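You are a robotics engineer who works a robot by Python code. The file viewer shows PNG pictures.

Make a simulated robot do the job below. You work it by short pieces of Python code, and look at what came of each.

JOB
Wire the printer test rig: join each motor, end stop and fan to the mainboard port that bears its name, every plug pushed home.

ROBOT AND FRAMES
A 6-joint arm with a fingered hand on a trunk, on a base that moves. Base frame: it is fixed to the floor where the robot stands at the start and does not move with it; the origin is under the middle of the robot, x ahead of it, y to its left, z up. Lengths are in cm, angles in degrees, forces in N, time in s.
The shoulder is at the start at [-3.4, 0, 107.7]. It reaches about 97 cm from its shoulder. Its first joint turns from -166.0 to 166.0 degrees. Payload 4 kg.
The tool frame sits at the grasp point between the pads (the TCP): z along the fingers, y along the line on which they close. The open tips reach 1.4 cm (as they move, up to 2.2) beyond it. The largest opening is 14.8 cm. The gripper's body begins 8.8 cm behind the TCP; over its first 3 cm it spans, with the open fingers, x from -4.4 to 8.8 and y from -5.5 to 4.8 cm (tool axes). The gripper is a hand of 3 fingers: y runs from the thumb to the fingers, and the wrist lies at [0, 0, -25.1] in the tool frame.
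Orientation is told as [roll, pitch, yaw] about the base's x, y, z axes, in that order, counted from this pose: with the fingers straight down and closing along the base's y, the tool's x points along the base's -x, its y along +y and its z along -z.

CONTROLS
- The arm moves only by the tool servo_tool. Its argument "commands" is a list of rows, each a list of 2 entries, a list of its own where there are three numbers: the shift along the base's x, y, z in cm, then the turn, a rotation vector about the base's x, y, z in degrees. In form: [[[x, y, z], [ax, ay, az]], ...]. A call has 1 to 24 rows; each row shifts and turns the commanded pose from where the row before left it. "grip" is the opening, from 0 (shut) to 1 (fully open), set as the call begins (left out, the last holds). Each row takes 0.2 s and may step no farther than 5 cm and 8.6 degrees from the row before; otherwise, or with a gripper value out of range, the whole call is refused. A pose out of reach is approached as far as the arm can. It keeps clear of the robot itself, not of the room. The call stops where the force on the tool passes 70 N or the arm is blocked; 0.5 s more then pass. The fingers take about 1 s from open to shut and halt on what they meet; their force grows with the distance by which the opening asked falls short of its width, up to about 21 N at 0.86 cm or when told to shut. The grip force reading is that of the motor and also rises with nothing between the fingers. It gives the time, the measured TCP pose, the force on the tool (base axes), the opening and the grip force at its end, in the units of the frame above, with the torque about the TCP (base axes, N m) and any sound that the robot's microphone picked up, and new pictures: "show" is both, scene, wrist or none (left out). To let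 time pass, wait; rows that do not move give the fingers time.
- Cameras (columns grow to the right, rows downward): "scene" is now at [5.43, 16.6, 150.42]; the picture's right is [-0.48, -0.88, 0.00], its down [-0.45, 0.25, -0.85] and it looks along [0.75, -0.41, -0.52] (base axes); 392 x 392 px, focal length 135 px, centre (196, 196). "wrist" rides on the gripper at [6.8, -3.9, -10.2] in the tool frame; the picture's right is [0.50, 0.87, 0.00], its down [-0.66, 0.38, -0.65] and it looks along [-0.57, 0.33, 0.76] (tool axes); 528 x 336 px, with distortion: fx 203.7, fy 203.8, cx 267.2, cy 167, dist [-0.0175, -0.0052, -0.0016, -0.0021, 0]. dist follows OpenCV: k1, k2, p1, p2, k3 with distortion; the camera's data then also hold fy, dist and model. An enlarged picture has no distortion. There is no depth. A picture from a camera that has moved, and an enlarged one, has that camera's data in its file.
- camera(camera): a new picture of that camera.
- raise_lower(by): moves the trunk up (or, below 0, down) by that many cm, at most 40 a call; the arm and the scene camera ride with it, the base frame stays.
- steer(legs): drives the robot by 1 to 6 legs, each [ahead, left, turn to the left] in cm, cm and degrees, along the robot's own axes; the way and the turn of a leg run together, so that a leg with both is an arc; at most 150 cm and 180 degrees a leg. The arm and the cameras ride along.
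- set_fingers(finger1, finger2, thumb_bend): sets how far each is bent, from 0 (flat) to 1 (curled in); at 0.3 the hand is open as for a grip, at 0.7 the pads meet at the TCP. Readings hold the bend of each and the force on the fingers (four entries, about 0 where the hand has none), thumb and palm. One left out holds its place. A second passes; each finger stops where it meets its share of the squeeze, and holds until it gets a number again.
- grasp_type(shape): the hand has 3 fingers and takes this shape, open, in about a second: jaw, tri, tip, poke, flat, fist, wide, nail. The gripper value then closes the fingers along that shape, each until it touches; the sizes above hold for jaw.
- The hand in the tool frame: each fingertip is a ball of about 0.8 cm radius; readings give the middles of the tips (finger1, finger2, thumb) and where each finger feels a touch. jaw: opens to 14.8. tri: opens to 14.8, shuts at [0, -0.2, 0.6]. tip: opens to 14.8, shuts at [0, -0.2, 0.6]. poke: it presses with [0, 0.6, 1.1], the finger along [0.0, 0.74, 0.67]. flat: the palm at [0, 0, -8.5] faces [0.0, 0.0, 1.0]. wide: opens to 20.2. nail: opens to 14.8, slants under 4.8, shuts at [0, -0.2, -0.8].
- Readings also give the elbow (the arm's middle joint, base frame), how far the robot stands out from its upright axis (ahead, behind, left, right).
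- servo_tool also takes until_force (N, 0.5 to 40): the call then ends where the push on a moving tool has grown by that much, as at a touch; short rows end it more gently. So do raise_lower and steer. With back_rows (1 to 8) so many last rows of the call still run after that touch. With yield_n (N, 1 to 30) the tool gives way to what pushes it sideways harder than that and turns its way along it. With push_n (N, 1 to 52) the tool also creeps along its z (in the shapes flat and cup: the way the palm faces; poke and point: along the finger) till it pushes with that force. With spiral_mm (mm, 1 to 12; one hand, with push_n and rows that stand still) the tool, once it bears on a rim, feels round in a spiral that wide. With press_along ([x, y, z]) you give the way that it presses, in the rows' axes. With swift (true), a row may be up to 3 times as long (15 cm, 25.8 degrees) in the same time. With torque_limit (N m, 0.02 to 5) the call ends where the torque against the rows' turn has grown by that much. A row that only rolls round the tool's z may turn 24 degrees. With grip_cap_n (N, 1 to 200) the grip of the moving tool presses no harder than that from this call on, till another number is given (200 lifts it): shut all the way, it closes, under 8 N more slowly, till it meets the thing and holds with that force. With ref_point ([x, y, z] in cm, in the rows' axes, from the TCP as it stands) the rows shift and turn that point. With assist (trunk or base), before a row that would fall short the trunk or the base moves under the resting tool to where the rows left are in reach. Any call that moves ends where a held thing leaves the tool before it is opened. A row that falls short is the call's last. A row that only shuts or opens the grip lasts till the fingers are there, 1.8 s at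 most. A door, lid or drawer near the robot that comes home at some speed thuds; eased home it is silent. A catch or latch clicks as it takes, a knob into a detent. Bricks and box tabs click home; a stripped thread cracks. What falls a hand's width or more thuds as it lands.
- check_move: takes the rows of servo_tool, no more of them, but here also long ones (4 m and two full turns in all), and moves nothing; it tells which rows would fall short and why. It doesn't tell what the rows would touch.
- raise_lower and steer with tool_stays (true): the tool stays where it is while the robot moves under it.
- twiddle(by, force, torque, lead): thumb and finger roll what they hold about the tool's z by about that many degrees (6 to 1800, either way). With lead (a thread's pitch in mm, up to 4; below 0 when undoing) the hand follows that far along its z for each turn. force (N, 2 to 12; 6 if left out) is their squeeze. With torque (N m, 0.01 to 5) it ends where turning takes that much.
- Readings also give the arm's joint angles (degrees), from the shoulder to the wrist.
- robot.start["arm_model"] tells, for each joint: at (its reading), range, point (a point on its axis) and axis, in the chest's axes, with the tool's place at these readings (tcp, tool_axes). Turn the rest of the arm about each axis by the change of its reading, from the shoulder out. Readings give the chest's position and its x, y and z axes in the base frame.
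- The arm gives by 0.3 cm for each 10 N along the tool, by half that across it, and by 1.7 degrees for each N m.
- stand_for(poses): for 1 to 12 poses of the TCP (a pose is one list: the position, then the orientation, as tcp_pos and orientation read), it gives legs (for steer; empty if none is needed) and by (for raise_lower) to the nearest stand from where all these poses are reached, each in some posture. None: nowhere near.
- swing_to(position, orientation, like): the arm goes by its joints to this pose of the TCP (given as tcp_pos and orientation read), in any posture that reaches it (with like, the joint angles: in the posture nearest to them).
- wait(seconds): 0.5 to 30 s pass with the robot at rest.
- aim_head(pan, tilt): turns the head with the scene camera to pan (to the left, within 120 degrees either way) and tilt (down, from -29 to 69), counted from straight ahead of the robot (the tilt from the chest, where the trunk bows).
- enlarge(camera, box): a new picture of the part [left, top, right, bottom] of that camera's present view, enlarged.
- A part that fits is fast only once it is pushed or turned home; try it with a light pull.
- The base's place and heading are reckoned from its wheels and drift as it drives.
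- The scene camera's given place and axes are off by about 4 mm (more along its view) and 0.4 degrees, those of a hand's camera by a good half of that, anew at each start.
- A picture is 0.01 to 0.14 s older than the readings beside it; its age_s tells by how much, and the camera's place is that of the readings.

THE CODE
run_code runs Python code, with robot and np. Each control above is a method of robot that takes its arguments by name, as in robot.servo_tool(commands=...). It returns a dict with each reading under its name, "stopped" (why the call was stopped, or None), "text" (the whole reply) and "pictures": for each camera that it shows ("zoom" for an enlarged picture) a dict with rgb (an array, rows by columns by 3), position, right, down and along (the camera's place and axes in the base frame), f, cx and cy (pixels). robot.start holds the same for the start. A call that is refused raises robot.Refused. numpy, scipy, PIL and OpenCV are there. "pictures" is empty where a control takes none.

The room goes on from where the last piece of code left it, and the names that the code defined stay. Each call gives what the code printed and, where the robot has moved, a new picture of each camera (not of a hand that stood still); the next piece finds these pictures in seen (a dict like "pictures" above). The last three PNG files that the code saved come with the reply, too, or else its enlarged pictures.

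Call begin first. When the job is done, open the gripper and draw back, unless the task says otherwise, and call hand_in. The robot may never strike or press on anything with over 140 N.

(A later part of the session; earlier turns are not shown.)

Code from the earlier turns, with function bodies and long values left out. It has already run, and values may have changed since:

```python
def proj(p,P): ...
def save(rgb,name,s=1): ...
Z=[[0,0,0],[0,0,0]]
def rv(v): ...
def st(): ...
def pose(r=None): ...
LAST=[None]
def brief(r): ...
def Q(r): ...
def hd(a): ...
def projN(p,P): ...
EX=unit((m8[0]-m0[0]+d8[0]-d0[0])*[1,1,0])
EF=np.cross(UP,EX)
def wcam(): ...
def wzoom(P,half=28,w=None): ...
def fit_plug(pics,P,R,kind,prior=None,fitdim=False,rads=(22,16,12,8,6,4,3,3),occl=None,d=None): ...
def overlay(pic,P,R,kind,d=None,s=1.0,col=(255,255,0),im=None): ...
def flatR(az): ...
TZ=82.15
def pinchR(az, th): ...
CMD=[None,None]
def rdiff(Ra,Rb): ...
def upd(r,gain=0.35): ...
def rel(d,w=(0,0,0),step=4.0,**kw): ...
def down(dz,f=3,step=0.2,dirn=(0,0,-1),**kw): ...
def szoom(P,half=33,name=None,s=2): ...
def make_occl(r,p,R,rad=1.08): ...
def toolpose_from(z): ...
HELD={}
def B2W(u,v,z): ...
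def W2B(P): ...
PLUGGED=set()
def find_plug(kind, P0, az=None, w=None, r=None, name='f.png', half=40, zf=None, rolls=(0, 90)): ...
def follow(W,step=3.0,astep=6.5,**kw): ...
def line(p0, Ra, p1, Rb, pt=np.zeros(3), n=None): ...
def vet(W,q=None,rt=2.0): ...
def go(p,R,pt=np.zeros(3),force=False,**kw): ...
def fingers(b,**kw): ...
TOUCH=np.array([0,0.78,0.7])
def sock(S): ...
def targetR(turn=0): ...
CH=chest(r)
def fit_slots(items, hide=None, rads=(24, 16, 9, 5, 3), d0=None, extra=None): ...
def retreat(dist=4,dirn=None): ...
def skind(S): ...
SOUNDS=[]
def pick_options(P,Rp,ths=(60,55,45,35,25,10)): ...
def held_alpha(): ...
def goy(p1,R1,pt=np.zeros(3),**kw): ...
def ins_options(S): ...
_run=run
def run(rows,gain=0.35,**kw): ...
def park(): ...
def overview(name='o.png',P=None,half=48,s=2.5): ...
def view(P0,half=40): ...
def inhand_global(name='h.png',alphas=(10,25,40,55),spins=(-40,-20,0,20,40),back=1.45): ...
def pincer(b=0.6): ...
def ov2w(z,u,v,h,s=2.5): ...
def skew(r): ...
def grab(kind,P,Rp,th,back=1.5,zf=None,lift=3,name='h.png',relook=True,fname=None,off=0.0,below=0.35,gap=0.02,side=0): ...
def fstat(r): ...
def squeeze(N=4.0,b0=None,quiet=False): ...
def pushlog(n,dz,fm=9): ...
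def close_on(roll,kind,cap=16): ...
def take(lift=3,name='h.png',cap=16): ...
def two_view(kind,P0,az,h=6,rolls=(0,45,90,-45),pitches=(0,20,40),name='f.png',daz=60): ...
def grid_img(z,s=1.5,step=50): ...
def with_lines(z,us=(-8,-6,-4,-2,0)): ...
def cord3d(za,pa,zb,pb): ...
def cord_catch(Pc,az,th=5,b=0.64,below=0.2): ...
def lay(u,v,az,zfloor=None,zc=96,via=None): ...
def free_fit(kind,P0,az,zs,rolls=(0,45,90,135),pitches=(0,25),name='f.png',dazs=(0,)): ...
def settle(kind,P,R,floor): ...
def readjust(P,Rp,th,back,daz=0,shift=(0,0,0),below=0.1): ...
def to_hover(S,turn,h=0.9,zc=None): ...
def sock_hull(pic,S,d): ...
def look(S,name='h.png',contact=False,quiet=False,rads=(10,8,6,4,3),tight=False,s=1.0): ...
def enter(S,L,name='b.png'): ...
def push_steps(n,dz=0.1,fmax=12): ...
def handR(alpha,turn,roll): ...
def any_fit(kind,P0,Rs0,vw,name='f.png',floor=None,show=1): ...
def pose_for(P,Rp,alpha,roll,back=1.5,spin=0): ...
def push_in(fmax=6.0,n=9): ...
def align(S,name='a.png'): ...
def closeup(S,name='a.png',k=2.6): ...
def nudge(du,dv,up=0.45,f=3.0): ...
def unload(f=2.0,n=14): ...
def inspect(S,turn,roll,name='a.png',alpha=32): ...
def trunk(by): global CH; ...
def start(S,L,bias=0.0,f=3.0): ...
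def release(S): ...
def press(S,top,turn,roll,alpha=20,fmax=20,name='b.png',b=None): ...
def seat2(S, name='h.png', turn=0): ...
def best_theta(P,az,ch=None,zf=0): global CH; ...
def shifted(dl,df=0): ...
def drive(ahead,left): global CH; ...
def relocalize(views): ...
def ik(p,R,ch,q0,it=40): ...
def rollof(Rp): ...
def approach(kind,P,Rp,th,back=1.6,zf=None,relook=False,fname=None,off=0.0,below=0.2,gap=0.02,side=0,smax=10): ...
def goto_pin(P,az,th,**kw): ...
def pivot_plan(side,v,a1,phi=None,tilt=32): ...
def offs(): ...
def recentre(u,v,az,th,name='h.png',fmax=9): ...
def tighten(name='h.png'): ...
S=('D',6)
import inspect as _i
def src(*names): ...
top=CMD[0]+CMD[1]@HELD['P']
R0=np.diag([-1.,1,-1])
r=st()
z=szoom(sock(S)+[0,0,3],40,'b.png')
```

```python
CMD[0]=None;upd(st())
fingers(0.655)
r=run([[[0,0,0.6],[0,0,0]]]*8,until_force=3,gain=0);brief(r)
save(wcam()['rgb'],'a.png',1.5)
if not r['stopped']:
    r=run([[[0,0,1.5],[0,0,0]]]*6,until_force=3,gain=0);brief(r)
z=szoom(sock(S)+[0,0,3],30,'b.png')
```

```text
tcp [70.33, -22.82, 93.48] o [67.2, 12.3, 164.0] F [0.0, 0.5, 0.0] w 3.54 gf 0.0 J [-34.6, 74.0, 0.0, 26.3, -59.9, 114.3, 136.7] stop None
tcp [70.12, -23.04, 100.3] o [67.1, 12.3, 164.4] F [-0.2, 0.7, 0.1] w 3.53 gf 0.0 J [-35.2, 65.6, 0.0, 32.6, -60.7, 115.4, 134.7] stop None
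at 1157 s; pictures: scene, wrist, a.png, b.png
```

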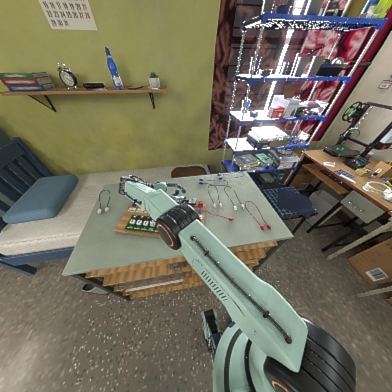

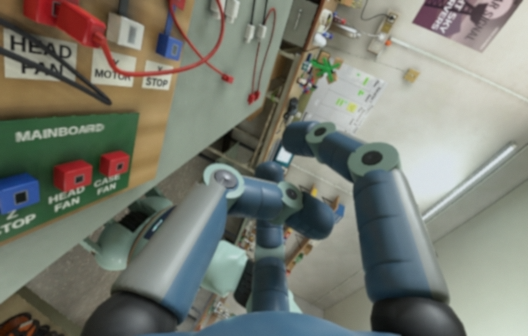

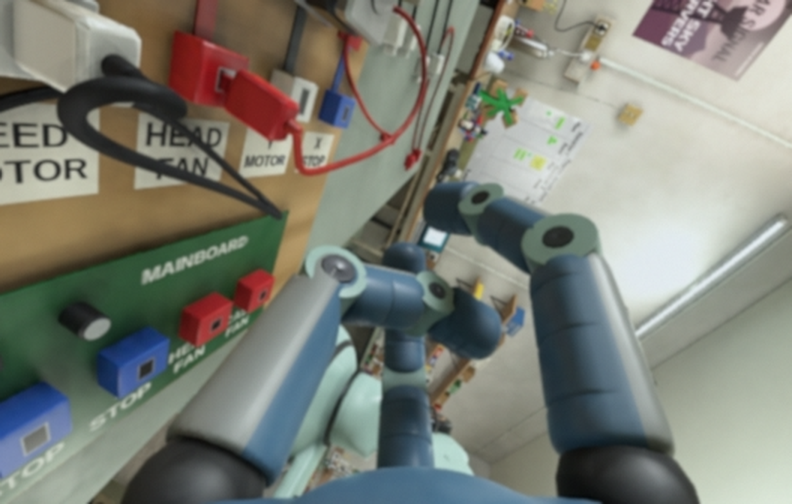

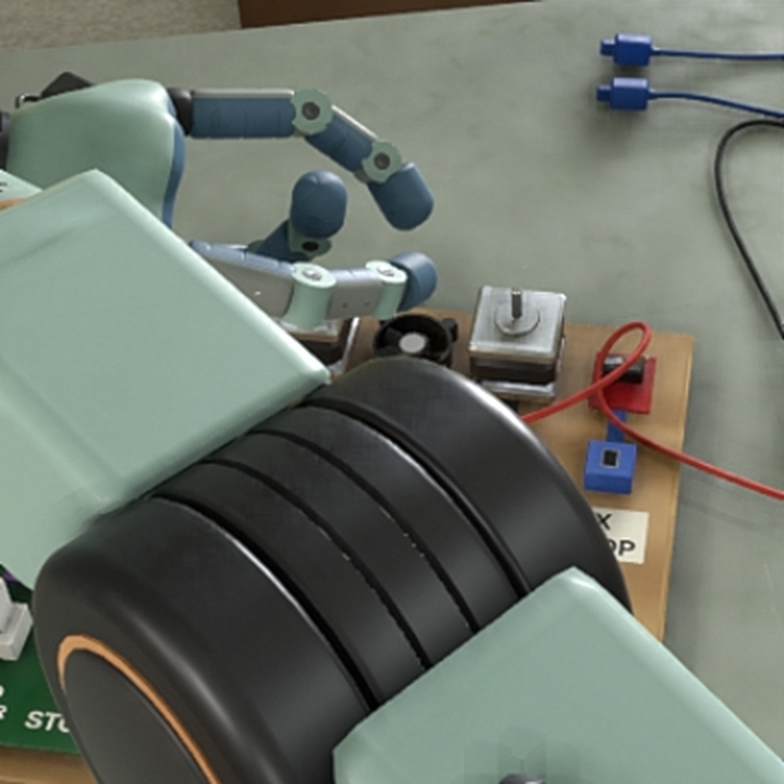

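```python
import types,dis
def gl_used():
    out=set()
    def walk(c):
        for ins in dis.get_instructions(c):
            if ins.opname=='LOAD_GLOBAL':out.add(ins.argval)
        for k in c.co_consts:
            if isinstance(k,types.CodeType):walk(k)
    for k,f in list(globals().items()):
        if isinstance(f,types.FunctionType) and f.__globals__ is globals():walk(f.__code__)
    return sorted(k for k in out if k in globals() and not callable(globals()[k]) and not isinstance(globals()[k],types.ModuleType))
print(gl_used())
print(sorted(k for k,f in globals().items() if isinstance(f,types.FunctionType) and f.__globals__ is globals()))
PC_=np.array([0,0.52,0.6])
Rt=handR(17,0,0)
W=line(CMD[0],CMD[1],sock(S)+[0,0,15]-Rt@PC_,Rt,PC_);print(vet(W))
```

```text
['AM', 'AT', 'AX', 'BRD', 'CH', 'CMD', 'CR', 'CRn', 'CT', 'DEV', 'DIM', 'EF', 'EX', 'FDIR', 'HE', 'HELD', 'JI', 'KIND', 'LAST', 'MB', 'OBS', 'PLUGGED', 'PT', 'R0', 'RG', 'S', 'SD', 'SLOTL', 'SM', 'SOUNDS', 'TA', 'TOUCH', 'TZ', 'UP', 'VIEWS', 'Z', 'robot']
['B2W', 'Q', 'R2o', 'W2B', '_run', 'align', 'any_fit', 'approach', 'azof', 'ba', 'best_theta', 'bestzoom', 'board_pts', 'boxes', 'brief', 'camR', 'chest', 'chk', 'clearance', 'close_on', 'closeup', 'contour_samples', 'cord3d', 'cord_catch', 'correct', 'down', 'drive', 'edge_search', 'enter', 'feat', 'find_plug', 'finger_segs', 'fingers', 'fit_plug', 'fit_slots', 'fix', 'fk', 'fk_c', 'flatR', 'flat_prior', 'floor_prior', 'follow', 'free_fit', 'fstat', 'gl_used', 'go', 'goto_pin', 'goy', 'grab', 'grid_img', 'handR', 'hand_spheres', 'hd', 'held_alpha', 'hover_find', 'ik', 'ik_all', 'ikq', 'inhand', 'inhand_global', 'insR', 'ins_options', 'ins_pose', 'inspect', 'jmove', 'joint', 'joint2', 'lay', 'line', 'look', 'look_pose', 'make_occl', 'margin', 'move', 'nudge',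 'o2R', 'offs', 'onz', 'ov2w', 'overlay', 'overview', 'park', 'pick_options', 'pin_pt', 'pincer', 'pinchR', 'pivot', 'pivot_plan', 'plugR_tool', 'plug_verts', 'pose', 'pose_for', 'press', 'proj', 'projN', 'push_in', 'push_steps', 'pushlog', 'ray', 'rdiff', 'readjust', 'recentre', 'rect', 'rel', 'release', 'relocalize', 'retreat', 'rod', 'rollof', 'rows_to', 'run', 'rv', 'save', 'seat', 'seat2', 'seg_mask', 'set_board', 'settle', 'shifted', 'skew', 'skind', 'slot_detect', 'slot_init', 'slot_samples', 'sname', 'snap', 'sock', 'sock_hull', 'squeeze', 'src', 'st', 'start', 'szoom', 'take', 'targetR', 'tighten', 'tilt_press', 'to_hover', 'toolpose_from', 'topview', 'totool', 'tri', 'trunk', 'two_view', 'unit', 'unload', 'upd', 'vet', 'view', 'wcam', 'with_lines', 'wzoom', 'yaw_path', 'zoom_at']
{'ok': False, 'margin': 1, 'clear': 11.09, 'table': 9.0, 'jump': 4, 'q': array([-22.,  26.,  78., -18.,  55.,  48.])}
at 1157 s; pictures: none, as the robot has not moved
```

```python
R0.setflags(write=False)
r=follow(W,step=1.5,astep=4,until_force=4);brief(r)
fingers(0.61)
r=go(sock(S)+[0,0,6.5]-Rt@PC_,Rt,PC_,step=1.5,until_force=3,force=True);brief(r)
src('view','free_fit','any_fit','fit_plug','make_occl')
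zz=wzoom(sock(S)+[0,0,1.2],34);save(zz['rgb'],'a.png',1.4)
```

```text
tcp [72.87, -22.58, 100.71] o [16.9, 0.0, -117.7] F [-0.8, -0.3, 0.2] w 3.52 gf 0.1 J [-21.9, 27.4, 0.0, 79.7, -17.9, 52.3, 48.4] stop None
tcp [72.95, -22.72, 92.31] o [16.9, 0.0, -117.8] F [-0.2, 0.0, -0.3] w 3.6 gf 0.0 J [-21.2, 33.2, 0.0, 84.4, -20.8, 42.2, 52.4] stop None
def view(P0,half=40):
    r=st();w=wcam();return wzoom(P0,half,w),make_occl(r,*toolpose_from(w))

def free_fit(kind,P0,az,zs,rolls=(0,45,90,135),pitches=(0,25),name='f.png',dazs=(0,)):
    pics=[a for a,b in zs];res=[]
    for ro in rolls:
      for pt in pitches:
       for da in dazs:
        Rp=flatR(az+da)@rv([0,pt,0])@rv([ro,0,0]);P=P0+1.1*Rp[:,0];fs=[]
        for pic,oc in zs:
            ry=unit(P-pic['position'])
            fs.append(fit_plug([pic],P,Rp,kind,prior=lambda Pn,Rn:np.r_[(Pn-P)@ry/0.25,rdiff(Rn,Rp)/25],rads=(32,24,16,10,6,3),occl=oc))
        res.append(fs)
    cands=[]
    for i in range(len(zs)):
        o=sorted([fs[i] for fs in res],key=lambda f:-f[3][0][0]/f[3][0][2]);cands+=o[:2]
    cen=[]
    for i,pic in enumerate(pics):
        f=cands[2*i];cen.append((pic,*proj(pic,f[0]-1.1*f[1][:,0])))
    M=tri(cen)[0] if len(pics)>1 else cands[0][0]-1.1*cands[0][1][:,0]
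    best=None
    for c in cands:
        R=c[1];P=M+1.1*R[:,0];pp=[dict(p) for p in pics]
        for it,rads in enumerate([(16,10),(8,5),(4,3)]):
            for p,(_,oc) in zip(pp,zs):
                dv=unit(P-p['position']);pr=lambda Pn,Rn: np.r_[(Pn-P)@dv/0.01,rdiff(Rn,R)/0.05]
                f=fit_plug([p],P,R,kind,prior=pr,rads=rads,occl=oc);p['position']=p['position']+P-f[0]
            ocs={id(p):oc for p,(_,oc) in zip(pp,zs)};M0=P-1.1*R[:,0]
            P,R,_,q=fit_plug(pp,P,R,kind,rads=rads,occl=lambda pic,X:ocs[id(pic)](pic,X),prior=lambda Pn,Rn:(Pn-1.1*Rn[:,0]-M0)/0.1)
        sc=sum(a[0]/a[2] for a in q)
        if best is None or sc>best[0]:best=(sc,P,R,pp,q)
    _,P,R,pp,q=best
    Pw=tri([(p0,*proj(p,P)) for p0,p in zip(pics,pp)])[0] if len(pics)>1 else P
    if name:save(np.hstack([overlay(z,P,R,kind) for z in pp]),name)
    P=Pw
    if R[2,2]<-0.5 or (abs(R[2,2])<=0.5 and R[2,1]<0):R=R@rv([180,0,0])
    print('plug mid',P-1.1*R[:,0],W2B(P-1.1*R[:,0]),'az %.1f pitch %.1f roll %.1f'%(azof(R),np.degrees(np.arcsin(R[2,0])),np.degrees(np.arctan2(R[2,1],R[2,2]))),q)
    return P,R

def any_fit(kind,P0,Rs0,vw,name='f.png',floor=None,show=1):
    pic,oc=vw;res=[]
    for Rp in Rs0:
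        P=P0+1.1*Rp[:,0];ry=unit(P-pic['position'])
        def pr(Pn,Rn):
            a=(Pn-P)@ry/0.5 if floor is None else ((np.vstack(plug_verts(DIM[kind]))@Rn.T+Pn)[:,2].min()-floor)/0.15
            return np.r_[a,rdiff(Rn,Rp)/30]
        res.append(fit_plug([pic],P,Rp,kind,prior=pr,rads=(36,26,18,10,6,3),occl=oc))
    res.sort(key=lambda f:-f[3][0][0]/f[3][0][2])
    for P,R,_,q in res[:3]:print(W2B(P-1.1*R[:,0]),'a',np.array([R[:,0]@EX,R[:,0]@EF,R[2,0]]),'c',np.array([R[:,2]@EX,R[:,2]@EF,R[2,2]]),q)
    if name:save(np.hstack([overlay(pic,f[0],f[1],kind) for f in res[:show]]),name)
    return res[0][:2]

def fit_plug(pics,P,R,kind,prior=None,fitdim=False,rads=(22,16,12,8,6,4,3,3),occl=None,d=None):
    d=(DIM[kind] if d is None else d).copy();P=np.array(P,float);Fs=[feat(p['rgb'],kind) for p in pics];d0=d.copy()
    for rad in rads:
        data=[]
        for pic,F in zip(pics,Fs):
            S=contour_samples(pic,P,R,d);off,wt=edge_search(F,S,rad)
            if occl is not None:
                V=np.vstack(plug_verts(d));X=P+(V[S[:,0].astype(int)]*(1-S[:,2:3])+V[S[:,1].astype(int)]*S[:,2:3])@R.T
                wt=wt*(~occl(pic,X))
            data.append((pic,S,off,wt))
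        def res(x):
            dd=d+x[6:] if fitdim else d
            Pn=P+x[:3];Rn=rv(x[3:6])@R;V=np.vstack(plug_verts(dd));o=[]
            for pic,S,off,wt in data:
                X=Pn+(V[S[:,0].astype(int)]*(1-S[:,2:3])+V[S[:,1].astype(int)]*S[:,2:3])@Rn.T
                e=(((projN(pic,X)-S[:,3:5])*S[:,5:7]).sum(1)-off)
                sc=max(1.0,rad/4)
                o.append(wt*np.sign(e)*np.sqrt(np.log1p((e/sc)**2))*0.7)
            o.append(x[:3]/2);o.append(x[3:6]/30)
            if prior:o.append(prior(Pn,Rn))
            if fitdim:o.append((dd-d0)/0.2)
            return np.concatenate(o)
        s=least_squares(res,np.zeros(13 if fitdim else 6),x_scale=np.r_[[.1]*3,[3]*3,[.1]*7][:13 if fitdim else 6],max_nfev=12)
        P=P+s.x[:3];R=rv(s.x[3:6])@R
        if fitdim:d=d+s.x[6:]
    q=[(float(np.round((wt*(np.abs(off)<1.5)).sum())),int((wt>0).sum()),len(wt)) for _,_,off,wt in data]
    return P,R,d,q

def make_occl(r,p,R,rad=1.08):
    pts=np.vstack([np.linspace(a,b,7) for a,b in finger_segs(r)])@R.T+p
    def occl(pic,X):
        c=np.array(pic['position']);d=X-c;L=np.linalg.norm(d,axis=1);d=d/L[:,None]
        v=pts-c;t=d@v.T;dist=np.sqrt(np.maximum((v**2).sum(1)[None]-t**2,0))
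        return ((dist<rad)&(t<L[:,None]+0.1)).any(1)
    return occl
at 1170 s; pictures: scene, wrist, a.png
```

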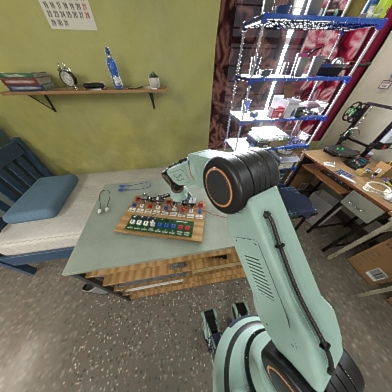

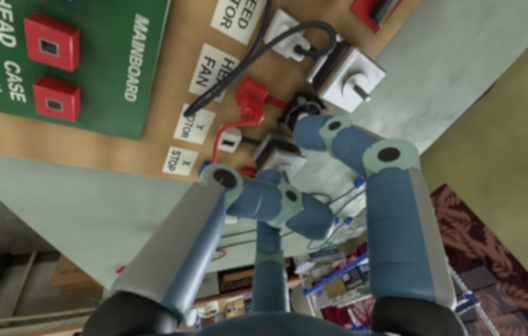

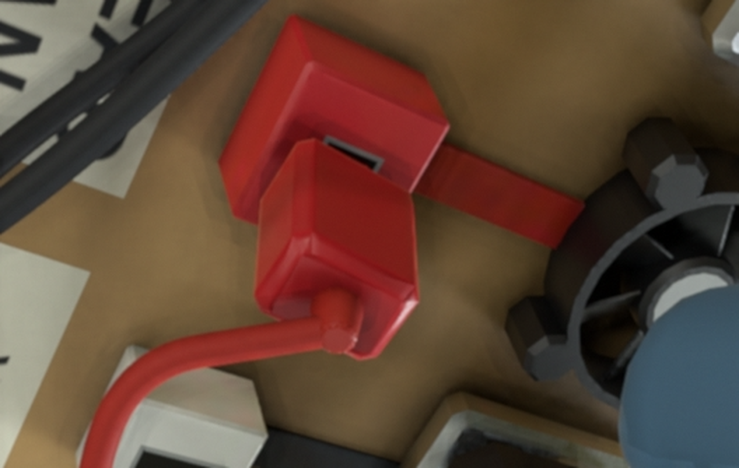

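```python
def standing(S_,name='h.png',turn=0,dep=0.25,d=None):
    r=st();w=wcam();p,R=toolpose_from(w);oc=make_occl(r,p,R);kind=skind(S_)
    z=wzoom(sock(S_)+[0,0,1.2],34,w)
    if d is None:
        items=[]
        for k in range(9):
          for row in 'DM':
            S2=(row,k)
            if S2 not in PLUGGED and S2!=S_ and np.linalg.norm(sock(S2)-sock(S_))<13:
                u,v=proj(w,sock(S2))
                if 25<u<500 and 15<v<320 and not oc(w,sock(S2)[None])[0]:items.append((wzoom(sock(S2),32,w),S2))
        items=sorted(items,key=lambda it:np.linalg.norm(sock(it[1])-sock(S_)))[:3]
        d,q=fit_slots(items,lambda pic,X:oc(pic,X),rads=(24,16,9,5,3),extra=lambda x:np.array([x[2]/0.05]));print('shift',d,q)
    C=sock(S_)+d;Rt=targetR(turn);best=None
    sh=sock_hull(z,S_,d)
    def occ2(pic,X): return oc(pic,X)|((projN(pic,X)@sh[:,:2].T+sh[:,2]).max(1)<4)
    for a in ([0,0],[10,0],[-10,0],[0,10],[0,-10]):
        Ri=rv(a[0]*EX+a[1]*EF)@Rt
        pr=lambda P,Rp: np.r_[(P+(0.8-dep/2)*Rp[:,0]-C)[:2]/0.06,((P+0.8*Rp[:,0]-C)[2]+dep)/0.2,rdiff(Rp,Rt)/np.array([15,15,4])]
        f=fit_plug([z],C-(0.8-dep)*Ri[:,0],Ri,kind,prior=pr,rads=(24,16,10,6,4,3),occl=occ2)
        if best is None or f[3][0][0]>best[3][0][0]:best=f
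    P,Rp=best[:2];rot=rdiff(Rp,Rt);top=P-2.22*Rp[:,0];e=top-C
    print('depth %.2f'%(C-P-0.8*Rp[:,0])[2],'rot',np.round([rot@EX,rot@EF,rot[2]],1),'top uvz',np.round([e@EX,e@EF,e[2]],2),best[3])
    if name:save(overlay(z,P,Rp,kind,s=1.4),name)
    return P,Rp,top,C
Pp,Rp,top,Cs=standing(S)
```

```text
shift [-0.11  0.11  0.01] [(36, 36), (0, 1), (27, 31)]
depth 0.21 rot [10.5  5.8 -3.1] top uvz [ 0.27 -0.55  2.74] [(26.0, 31, 57)]
at 1171 s; pictures: scene, wrist, h.png
```

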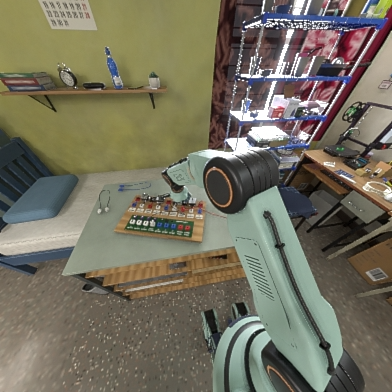

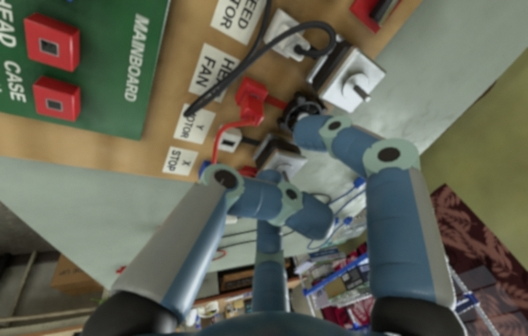

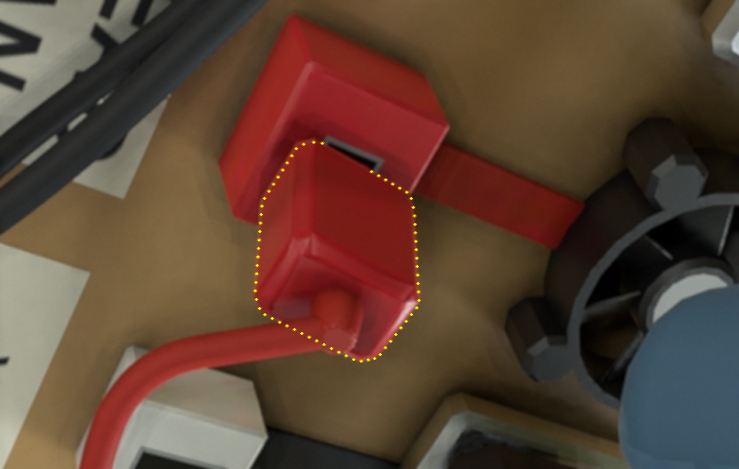

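```python
def on_top(top,turn=0,roll=0,alpha=17,b=0.705,h=1.4,f=2.5):
    R=handR(alpha,turn,roll)
    fingers(0.63)
    r=go(top+[0,0,h]-R@PC_,R,PC_,step=0.6,astep=3,force=True,until_force=3)
    fingers(0.67);r=fingers(b);print(r['fingertips'][:2],r['finger forces'][:2])
    r=down(h-0.4,f,0.1);a=CMD[0]+CMD[1]@PC_;print('touch',bool(r['stopped']),'PC-top',a-top,r['contact_force'],r['fingertips'][:2],r['finger forces'][:2])
    return r
r=on_top(top)
zz=wzoom(sock(S)+[0,0,1.6],36);save(zz['rgb'],'a.png',1.4)
```

```text
[[0.68, 0.37, 0.57], [-0.81, 0.39, 0.61]] [0.0, 0.0]
touch True PC-top [0.14 0.   0.64] [-0.7, 0.3, 1.2] [[0.68, 0.37, 0.57], [-0.71, 0.4, 0.59]] [1.5, 0.0]
at 1178 s; pictures: scene, wrist, a.png
```

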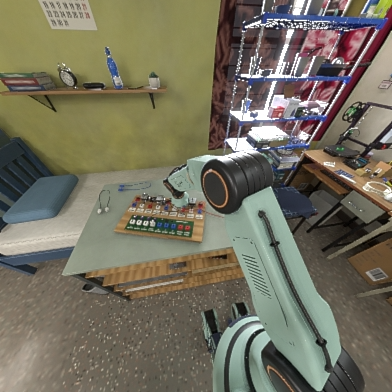

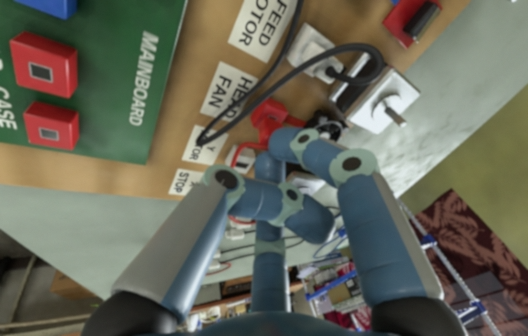

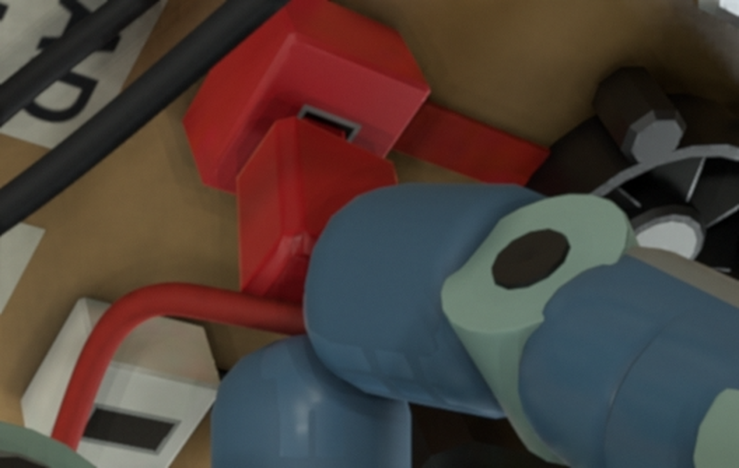

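```python
def fz(r): return np.array(r.get('mean force',r['contact_force']))
def pc_off(C): 
    p,R=pose(LAST[0]);e=p+R@PC_-C;return np.round([e@EX,e@EF,e[2]],2)
r=_run([[[0,0,-0.1],[0,0,0]],Z,Z,Z],gain=0);print(fz(r),r['finger forces'][:2],pc_off(Cs))
for i in range(3):
    e=pc_off(Cs);d=-(e[0]*EX+e[1]*EF)/(3-i)
    r=_run([[list(d/2),[0,0,0]]]*2+[Z,Z,Z],gain=0);F=fz(r);print(np.round([F@EX,F@EF,F[2]],1),r['finger forces'][:2],pc_off(Cs))
zz=wzoom(sock(S)+[0,0,1.6],36);save(zz['rgb'],'a.png',1.4)
```

```text
[0.08 0.16 2.35] [2.7, 0.0] [ 0.19 -0.45  3.35]
[-0.1 -0.4  2.1] [2.7, 0.1] [ 0.11 -0.36  3.48]
[-0.2 -0.2  2. ] [3.0, 0.1] [ 0.21 -0.23  3.53]
[ 0.8 -0.4  3.8] [2.4, 2.5] [-0.08  0.04  3.34]
at 1185 s; pictures: scene, wrist, a.png
```

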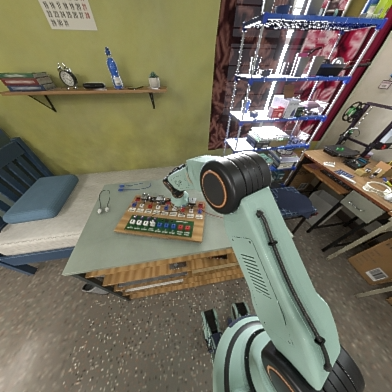

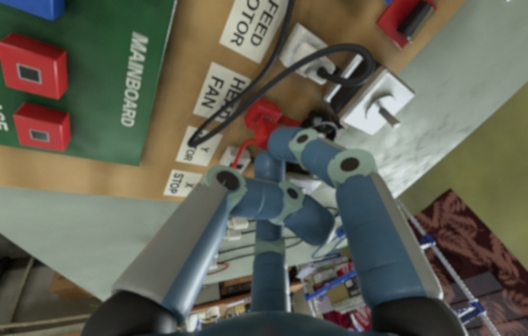

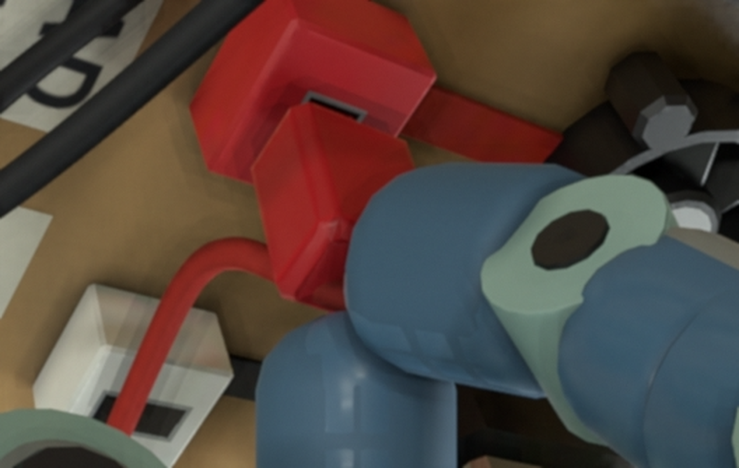

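```python
def press_down(fmax=26,n=16,dmax=1.2,step=0.15):
    z0=LAST[0]['tcp_pos'][2];log=[]
    for i in range(n):
        r=_run([[[0,0,-step],[0,0,0]],Z,Z],gain=0);F=fz(r);log.append((round(z0-r['tcp_pos'][2],2),round(float(F[2]),1)))
        if F[2]>fmax or z0-r['tcp_pos'][2]>dmax or np.linalg.norm(F[:2])>9:break
    print(log,'Fuv',np.round([F@EX,F@EF],1),r['fingertips'][:2],r['finger forces'][:2]);return r
r=press_down(14)
print(pc_off(Cs))
zz=wzoom(sock(S)+[0,0,1.6],36);save(zz['rgb'],'a.png',1.4)
```

```text
[ heard: snap ]
[(-0.02, 4.5), (0.0, 4.7), (0.1, 5.7), (0.43, 11.0), (0.6, 12.8), (0.49, 15.9)] Fuv [1.5 5.1] [[0.74, 0.45, 0.59], [-0.56, 0.49, 0.46]] [0.0, 12.2]
[-0.25  0.3   2.85]
at 1193 s; pictures: scene, wrist, a.png
```

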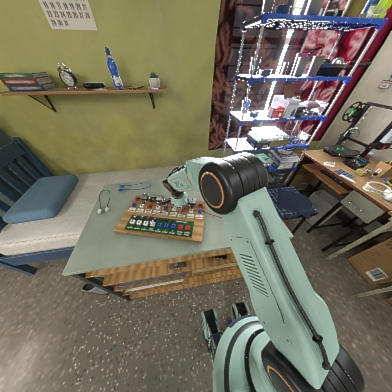

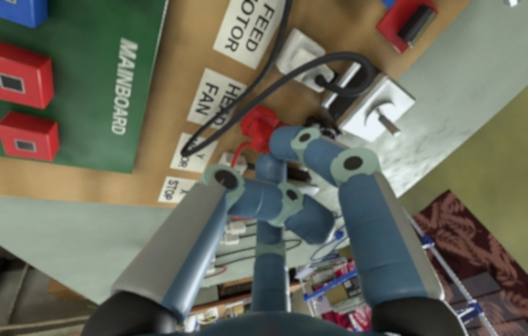

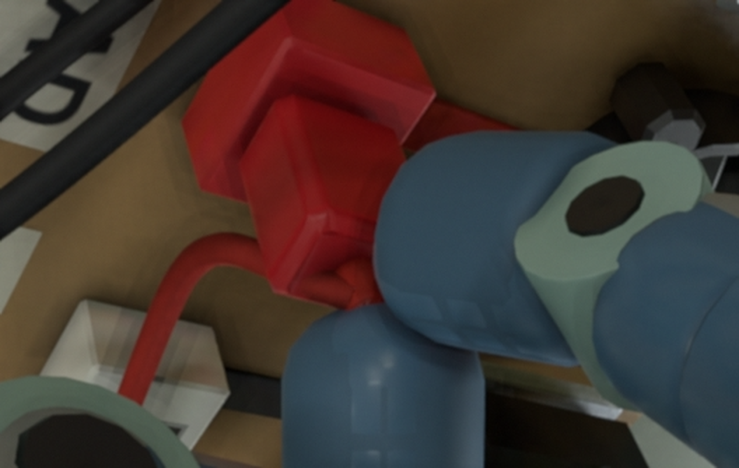

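```python
unload(3.0);PLUGGED.add(S);r=fingers(0.61);CMD[0]=None;upd(r)
rel([0,0,0.8],step=0.3)
inspect(S,0,0,'a.png',alpha=30)
Pp,Rp,top,Cs=standing(S,dep=0.75)
```

```text
shift [-0.19  0.23 -0.02] [(19, 30)]
depth 0.71 rot [ 2.3 -5.3 -2.1] top uvz [-0.2  -0.12  2.3 ] [(30.0, 37, 66)]
at 1201 s; pictures: scene, wrist, a.png, h.png
```

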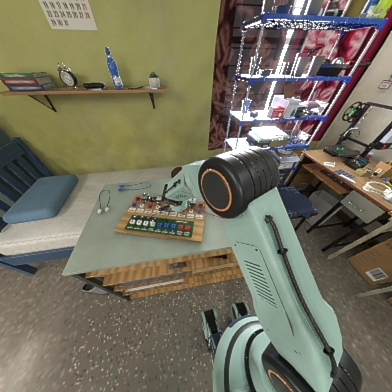

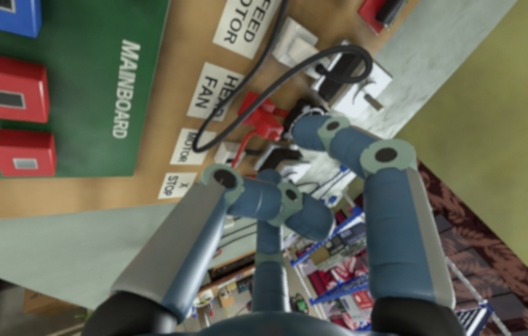

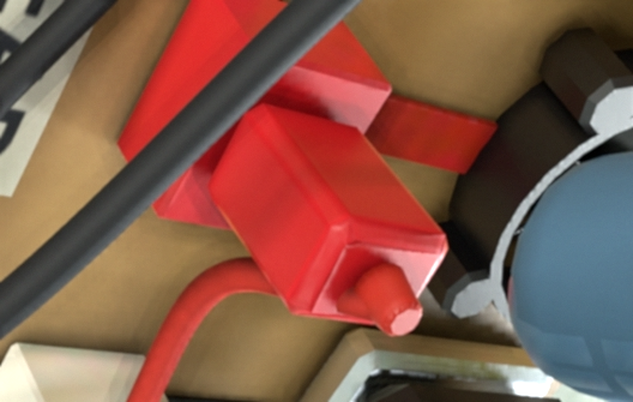

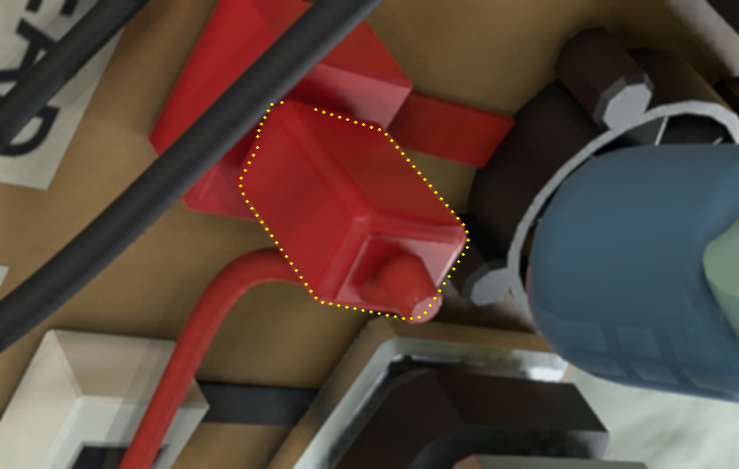

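```python
top2=sock(S)+np.array([-0.14,0.15,0])+[0,0,2.22]-0.1*EF-0.08*EX
r=on_top(top2,h=1.5)
r=press_down(24,dmax=0.8)
print(pc_off(top2))
zz=wzoom(sock(S)+[0,0,1.2],36);save(zz['rgb'],'b.png',1.4)
unload(3.0);r=fingers(0.61);CMD[0]=None;upd(r)
rel([0,0,0.8],step=0.3)
inspect(S,0,0,'a.png',alpha=30)
```

```text
[[0.69, 0.43, 0.58], [-0.79, 0.42, 0.63]] [0.0, 0.0]
touch True PC-top [-0.1  -0.06  0.63] [0.2, -0.2, 0.3] [[0.69, 0.43, 0.58], [-0.79, 0.42, 0.63]] [0.0, 0.0]
[(0.03, 2.3), (0.04, 4.6), (0.12, 11.6), (0.18, 12.9), (0.4, 14.6), (0.12, 21.2), (0.09, 26.8)] Fuv [4.  3.6] [[1.17, -0.6, 0.48], [-0.6, 0.39, 0.46]] [4.9, 28.0]
[0.14 0.06 0.55]
at 1225 s; pictures: scene, wrist, b.png, a.png
```

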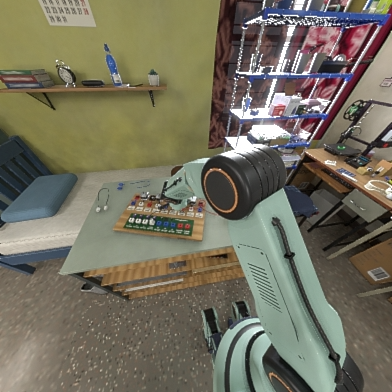

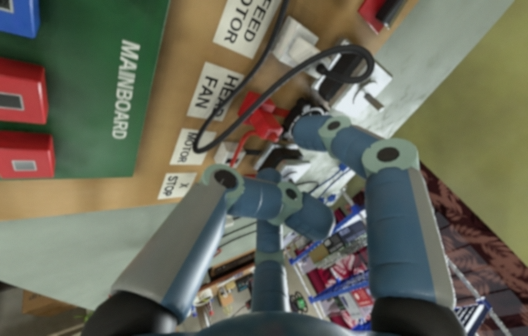

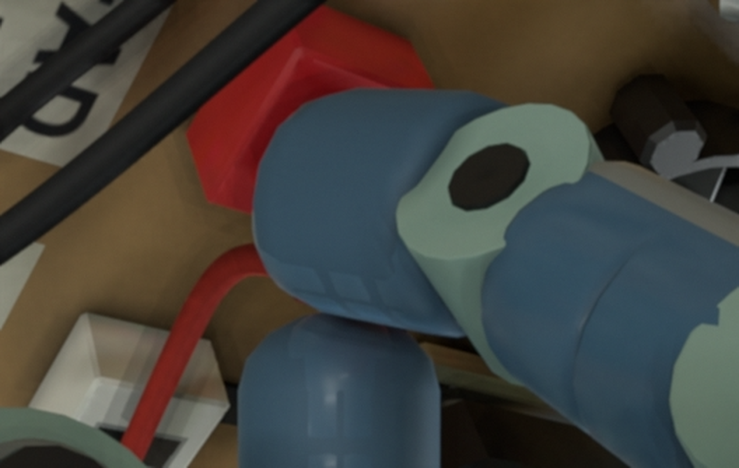

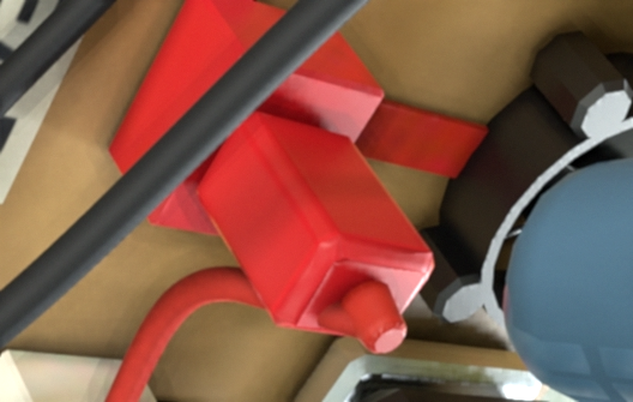

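```python
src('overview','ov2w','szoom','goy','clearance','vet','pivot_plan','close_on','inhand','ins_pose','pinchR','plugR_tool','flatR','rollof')
retreat(5,[0,0,1]);park()
zo=overview('a.png',B2W(30,8,TZ),60)
```

```text
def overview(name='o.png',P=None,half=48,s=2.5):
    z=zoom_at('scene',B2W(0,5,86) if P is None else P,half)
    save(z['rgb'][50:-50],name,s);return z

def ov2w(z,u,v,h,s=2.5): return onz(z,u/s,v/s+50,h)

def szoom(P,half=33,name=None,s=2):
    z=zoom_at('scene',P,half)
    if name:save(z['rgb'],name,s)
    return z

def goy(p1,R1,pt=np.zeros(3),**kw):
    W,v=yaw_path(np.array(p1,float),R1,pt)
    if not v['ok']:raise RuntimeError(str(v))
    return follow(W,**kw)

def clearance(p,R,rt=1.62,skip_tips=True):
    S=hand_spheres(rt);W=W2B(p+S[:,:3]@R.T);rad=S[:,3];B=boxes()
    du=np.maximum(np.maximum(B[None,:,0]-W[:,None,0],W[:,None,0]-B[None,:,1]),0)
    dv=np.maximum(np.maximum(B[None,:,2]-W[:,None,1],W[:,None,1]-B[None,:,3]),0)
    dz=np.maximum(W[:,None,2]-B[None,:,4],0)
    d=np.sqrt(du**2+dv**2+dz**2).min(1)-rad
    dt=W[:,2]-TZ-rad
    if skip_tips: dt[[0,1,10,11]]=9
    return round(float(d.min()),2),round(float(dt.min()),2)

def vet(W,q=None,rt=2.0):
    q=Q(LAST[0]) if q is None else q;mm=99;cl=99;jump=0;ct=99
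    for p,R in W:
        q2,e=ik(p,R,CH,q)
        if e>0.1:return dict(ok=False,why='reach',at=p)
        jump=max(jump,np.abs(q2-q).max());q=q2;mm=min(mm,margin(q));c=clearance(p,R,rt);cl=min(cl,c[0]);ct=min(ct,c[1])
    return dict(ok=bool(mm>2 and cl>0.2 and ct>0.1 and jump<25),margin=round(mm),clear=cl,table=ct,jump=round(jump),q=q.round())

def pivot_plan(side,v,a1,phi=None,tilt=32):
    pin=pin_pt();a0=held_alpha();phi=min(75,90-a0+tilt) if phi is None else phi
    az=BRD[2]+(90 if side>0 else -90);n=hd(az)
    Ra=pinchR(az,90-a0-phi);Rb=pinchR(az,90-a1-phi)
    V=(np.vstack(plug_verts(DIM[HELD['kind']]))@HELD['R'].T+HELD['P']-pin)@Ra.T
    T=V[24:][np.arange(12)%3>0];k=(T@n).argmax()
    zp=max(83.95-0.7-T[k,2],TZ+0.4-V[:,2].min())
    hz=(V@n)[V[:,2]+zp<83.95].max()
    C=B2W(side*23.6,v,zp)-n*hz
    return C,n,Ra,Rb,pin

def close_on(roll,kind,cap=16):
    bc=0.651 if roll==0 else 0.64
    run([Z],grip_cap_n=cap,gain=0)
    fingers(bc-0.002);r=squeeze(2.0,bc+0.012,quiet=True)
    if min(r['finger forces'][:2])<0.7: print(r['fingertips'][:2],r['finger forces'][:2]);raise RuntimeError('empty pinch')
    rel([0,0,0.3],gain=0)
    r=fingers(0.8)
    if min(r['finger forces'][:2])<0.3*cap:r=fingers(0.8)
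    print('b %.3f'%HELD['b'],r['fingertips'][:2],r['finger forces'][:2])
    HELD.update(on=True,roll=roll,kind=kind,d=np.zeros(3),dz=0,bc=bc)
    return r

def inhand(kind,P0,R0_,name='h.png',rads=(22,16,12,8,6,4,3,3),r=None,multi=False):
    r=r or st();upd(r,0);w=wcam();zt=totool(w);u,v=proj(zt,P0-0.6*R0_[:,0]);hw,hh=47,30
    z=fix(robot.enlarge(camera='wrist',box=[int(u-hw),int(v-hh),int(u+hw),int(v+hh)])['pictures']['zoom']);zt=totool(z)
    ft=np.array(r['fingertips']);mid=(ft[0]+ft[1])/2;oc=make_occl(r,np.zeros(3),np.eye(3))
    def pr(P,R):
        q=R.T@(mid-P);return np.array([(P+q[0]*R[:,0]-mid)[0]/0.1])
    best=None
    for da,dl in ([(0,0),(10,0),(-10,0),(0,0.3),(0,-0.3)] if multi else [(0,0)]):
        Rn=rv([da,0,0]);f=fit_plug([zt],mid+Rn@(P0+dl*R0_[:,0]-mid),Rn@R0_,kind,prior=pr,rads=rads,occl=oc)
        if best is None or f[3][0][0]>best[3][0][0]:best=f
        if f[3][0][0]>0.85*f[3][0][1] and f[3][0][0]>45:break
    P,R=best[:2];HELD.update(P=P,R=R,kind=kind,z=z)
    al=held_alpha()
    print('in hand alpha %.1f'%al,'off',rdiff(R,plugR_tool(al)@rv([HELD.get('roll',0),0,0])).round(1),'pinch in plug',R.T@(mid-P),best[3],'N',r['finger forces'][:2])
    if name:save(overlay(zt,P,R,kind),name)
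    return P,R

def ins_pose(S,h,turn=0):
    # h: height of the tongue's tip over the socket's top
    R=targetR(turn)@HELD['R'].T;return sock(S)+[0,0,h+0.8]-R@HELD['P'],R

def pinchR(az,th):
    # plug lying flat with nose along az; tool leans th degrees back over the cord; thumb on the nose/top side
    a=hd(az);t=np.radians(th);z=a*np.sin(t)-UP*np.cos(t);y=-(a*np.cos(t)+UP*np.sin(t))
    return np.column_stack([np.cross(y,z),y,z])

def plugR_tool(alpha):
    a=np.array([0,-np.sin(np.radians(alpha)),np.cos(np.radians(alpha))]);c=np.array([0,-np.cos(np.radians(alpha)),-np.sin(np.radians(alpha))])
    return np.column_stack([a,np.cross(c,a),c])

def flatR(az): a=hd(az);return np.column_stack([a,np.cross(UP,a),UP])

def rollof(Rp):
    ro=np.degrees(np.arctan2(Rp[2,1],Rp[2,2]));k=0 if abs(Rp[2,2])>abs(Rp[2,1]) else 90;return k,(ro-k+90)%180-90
at 1232 s; pictures: scene, wrist, a.png
```

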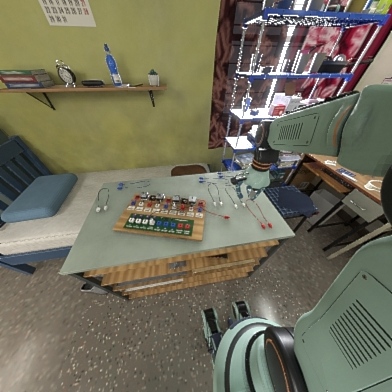

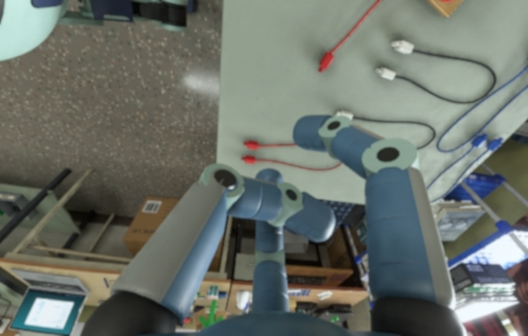

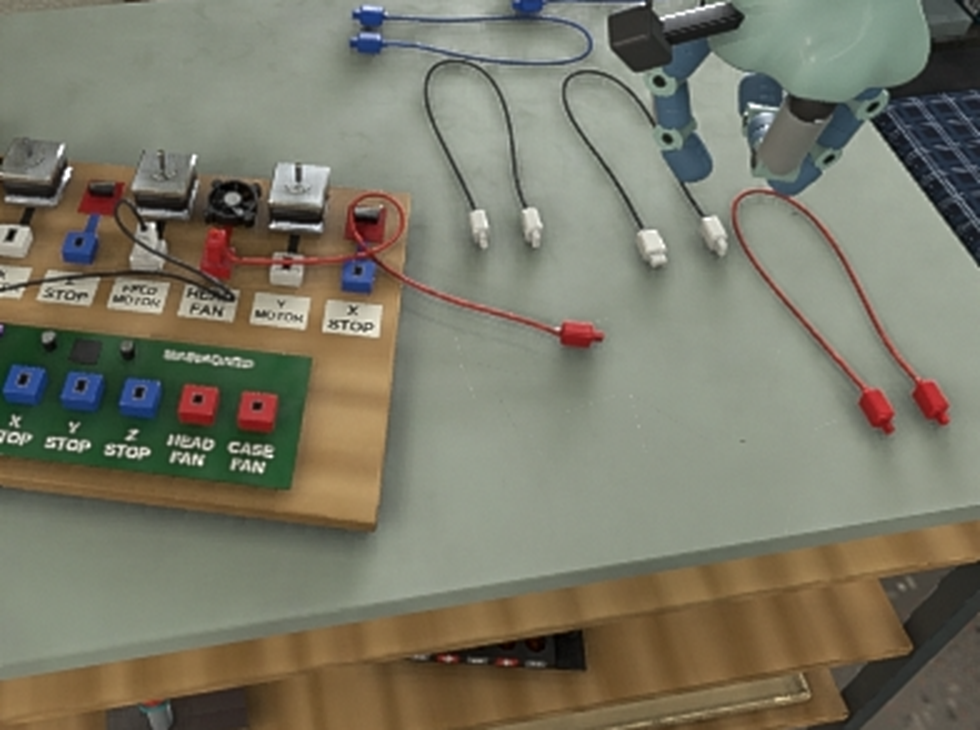

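```python
Pm=ov2w(zo,580,333,TZ+0.7);Pn=ov2w(zo,603,337,TZ+0.7);Pr=ov2w(zo,557,329,TZ+0.7)
az=np.degrees(np.arctan2(*(Pn-Pr)[1::-1]));print(Pm,W2B(Pm),az)
pick_options(Pm+1.1*hd(az),flatR(az))
print(Q(LAST[0]),CH[0] if isinstance(CH,(list,tuple)) else CH)
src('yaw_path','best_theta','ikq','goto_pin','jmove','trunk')
```

```text
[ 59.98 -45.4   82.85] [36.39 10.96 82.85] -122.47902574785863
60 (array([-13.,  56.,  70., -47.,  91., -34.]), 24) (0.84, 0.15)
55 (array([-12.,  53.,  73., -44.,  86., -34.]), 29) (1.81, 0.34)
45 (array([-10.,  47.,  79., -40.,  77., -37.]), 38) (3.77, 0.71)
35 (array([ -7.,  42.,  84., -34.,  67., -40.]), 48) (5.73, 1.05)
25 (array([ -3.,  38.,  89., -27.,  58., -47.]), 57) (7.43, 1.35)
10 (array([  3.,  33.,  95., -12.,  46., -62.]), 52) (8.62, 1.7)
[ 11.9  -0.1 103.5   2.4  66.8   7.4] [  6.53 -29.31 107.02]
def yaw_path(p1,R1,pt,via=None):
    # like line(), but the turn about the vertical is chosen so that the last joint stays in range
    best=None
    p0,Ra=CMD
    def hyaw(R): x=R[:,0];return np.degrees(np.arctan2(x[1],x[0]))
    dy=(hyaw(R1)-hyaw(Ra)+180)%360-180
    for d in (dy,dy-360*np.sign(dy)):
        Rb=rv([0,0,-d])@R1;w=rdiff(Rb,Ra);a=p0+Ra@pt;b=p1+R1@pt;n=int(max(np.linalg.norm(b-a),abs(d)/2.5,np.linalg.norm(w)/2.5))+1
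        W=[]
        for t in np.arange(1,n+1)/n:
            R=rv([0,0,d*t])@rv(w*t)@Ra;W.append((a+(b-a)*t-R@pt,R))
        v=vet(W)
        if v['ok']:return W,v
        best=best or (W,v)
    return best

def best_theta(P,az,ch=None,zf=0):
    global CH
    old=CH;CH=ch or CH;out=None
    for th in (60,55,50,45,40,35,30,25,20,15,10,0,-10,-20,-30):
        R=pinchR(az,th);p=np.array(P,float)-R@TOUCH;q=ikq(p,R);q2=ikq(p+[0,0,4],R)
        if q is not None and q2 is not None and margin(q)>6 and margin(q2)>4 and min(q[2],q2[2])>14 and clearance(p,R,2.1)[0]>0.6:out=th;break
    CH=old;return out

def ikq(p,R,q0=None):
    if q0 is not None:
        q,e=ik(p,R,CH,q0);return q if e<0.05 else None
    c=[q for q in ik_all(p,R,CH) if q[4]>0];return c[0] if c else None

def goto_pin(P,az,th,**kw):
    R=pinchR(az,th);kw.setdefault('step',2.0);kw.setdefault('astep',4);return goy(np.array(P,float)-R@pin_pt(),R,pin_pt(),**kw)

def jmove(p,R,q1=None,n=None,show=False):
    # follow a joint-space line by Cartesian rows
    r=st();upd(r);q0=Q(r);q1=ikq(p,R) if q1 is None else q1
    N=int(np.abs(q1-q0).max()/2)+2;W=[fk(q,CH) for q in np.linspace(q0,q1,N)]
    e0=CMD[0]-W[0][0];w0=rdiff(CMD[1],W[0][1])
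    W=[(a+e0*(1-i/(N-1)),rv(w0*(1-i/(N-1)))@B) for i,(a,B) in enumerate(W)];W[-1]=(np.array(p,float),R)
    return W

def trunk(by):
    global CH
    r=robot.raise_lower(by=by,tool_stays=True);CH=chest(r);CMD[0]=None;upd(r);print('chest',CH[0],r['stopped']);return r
at 1232 s; pictures: none, as the robot has not moved
```

```python
def hover(kind,Pm,az,th=45,h=4.5,name='f.png',rolls=(0,90),zf=None,azhint=True):
    R=pinchR(az,th);Pm=np.array(Pm,float);fingers(0.605)
    p=Pm+[0,0,h]-1.5*hd(az)-R@TOUCH
    goy(p+[0,0,4],R,TOUCH,step=3);go(p,R,TOUCH)
    return find_plug(kind,Pm,az if azhint else None,name=name,rolls=rolls,zf=zf)
Pp,Rp=hover('r',Pm,az,th=40)
```

```text
plug mid [ 59.62 -45.31  83.08] az -117.3 pitch 0.1 roll -0.5 [(27.0, 27, 58)]
at 1238 s; pictures: scene, wrist, f.png
```

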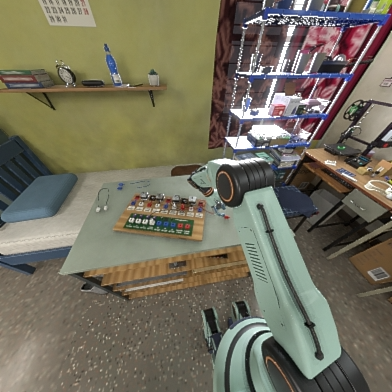

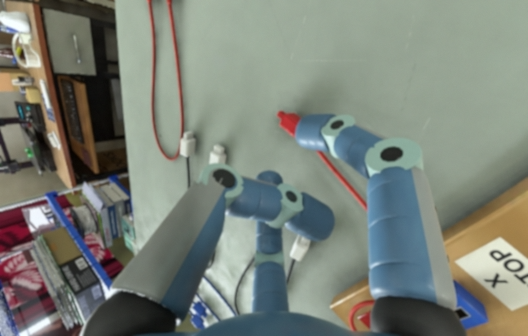

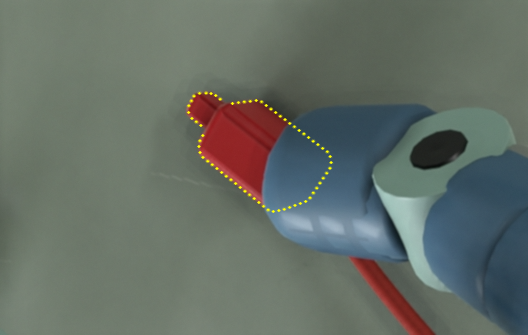

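```python
dz=approach('r',Pp,Rp,57,back=1.6,relook=True,fname='f.png')
zz=wzoom(Pp-1.1*Rp[:,0],45);save(zz['rgb'],'a.png')
```

```text
plug mid [ 59.41 -45.36  83.05] az -117.2 pitch -0.2 roll -0.3 [(30.0, 30, 57)]
Traceback (most recent call last):
  File "code160", line 1, in <module>
    dz=approach('r',Pp,Rp,57,back=1.6,relook=True,fname='f.png')
  File "code133", line 22, in approach
    if r['mean force'][2]<0.7 and max(r['finger forces'][:2])<0.3:break
       ~^^^^^^^^^^^^^^
KeyError: 'mean force'
at 1251 s; pictures: scene, wrist, f.png
```

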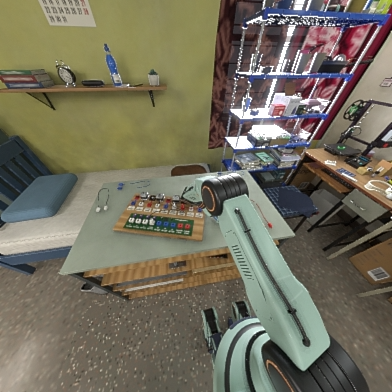

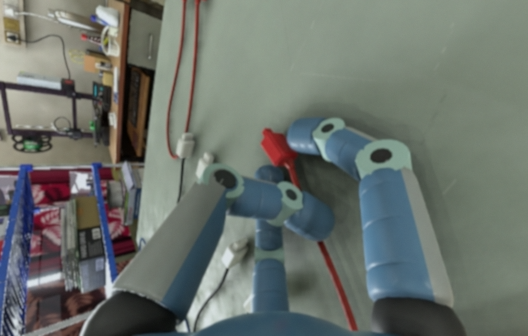

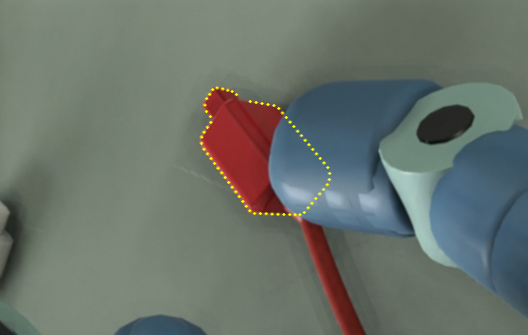

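```python
code_=_i.getsource(approach).replace("r['mean force'][2]","fz(r)[2]")
exec(code_)
print(LAST[0]['text'][:600])
r=st();upd(r,0);print(fz(r),r['finger forces'][:2],'touch pt',CMD[0]+CMD[1]@TOUCH)
Pp,Rp=find_plug('r',np.array([59.41,-45.36,83.05]),-117.2,rolls=(0,))
print(Rp.T@(CMD[0]+CMD[1]@TOUCH-Pp))
```

```text
clock: 1250.9
tcp_pos: [59.88, -44.76, 84.07]
orientation: [-56.9, 0.2, -27.3]
contact_force: [0.0, 1.5, -0.3]
wrist_torque: [0.02, -0.01, -0.01]
gripper_width: 3.59
finger_force: 0.0
shape: fingers
bend: [0.63, 0.63, 1.0]
finger forces: [0.0, 0.0, 0.0, 0.0, 0.0, 0.0]
fingertips: [[1.88, 0.97, 0.61], [-1.79, 1.09, 0.65], [0.02, 2.81, -3.84]]
joint angles: [-13.4, 51.8, 0.0, 77.8, -48.3, 83.6, -33.7]
elbow: [44.25, -28.61, 121.2]
joints allow a turn about the tool's z of: [200.0, -130.0]
trunk travel left (down, up): [-22.0, 9.6]
robot x, y, heading: [13.0, -30.36, -9.7]
stands out: [61.3, 30.4
[ 0.27  0.14 -0.2 ] [0.0, 0.0] touch pt [ 59.65 -44.98  83.12]
plug mid [ 59.48 -45.33  83.04] az -117.3 pitch -0.0 roll -0.4 [(46.0, 50, 71)]
[-1.49 -0.01  0.09]
at 1252 s; pictures: scene, wrist, f.png
```

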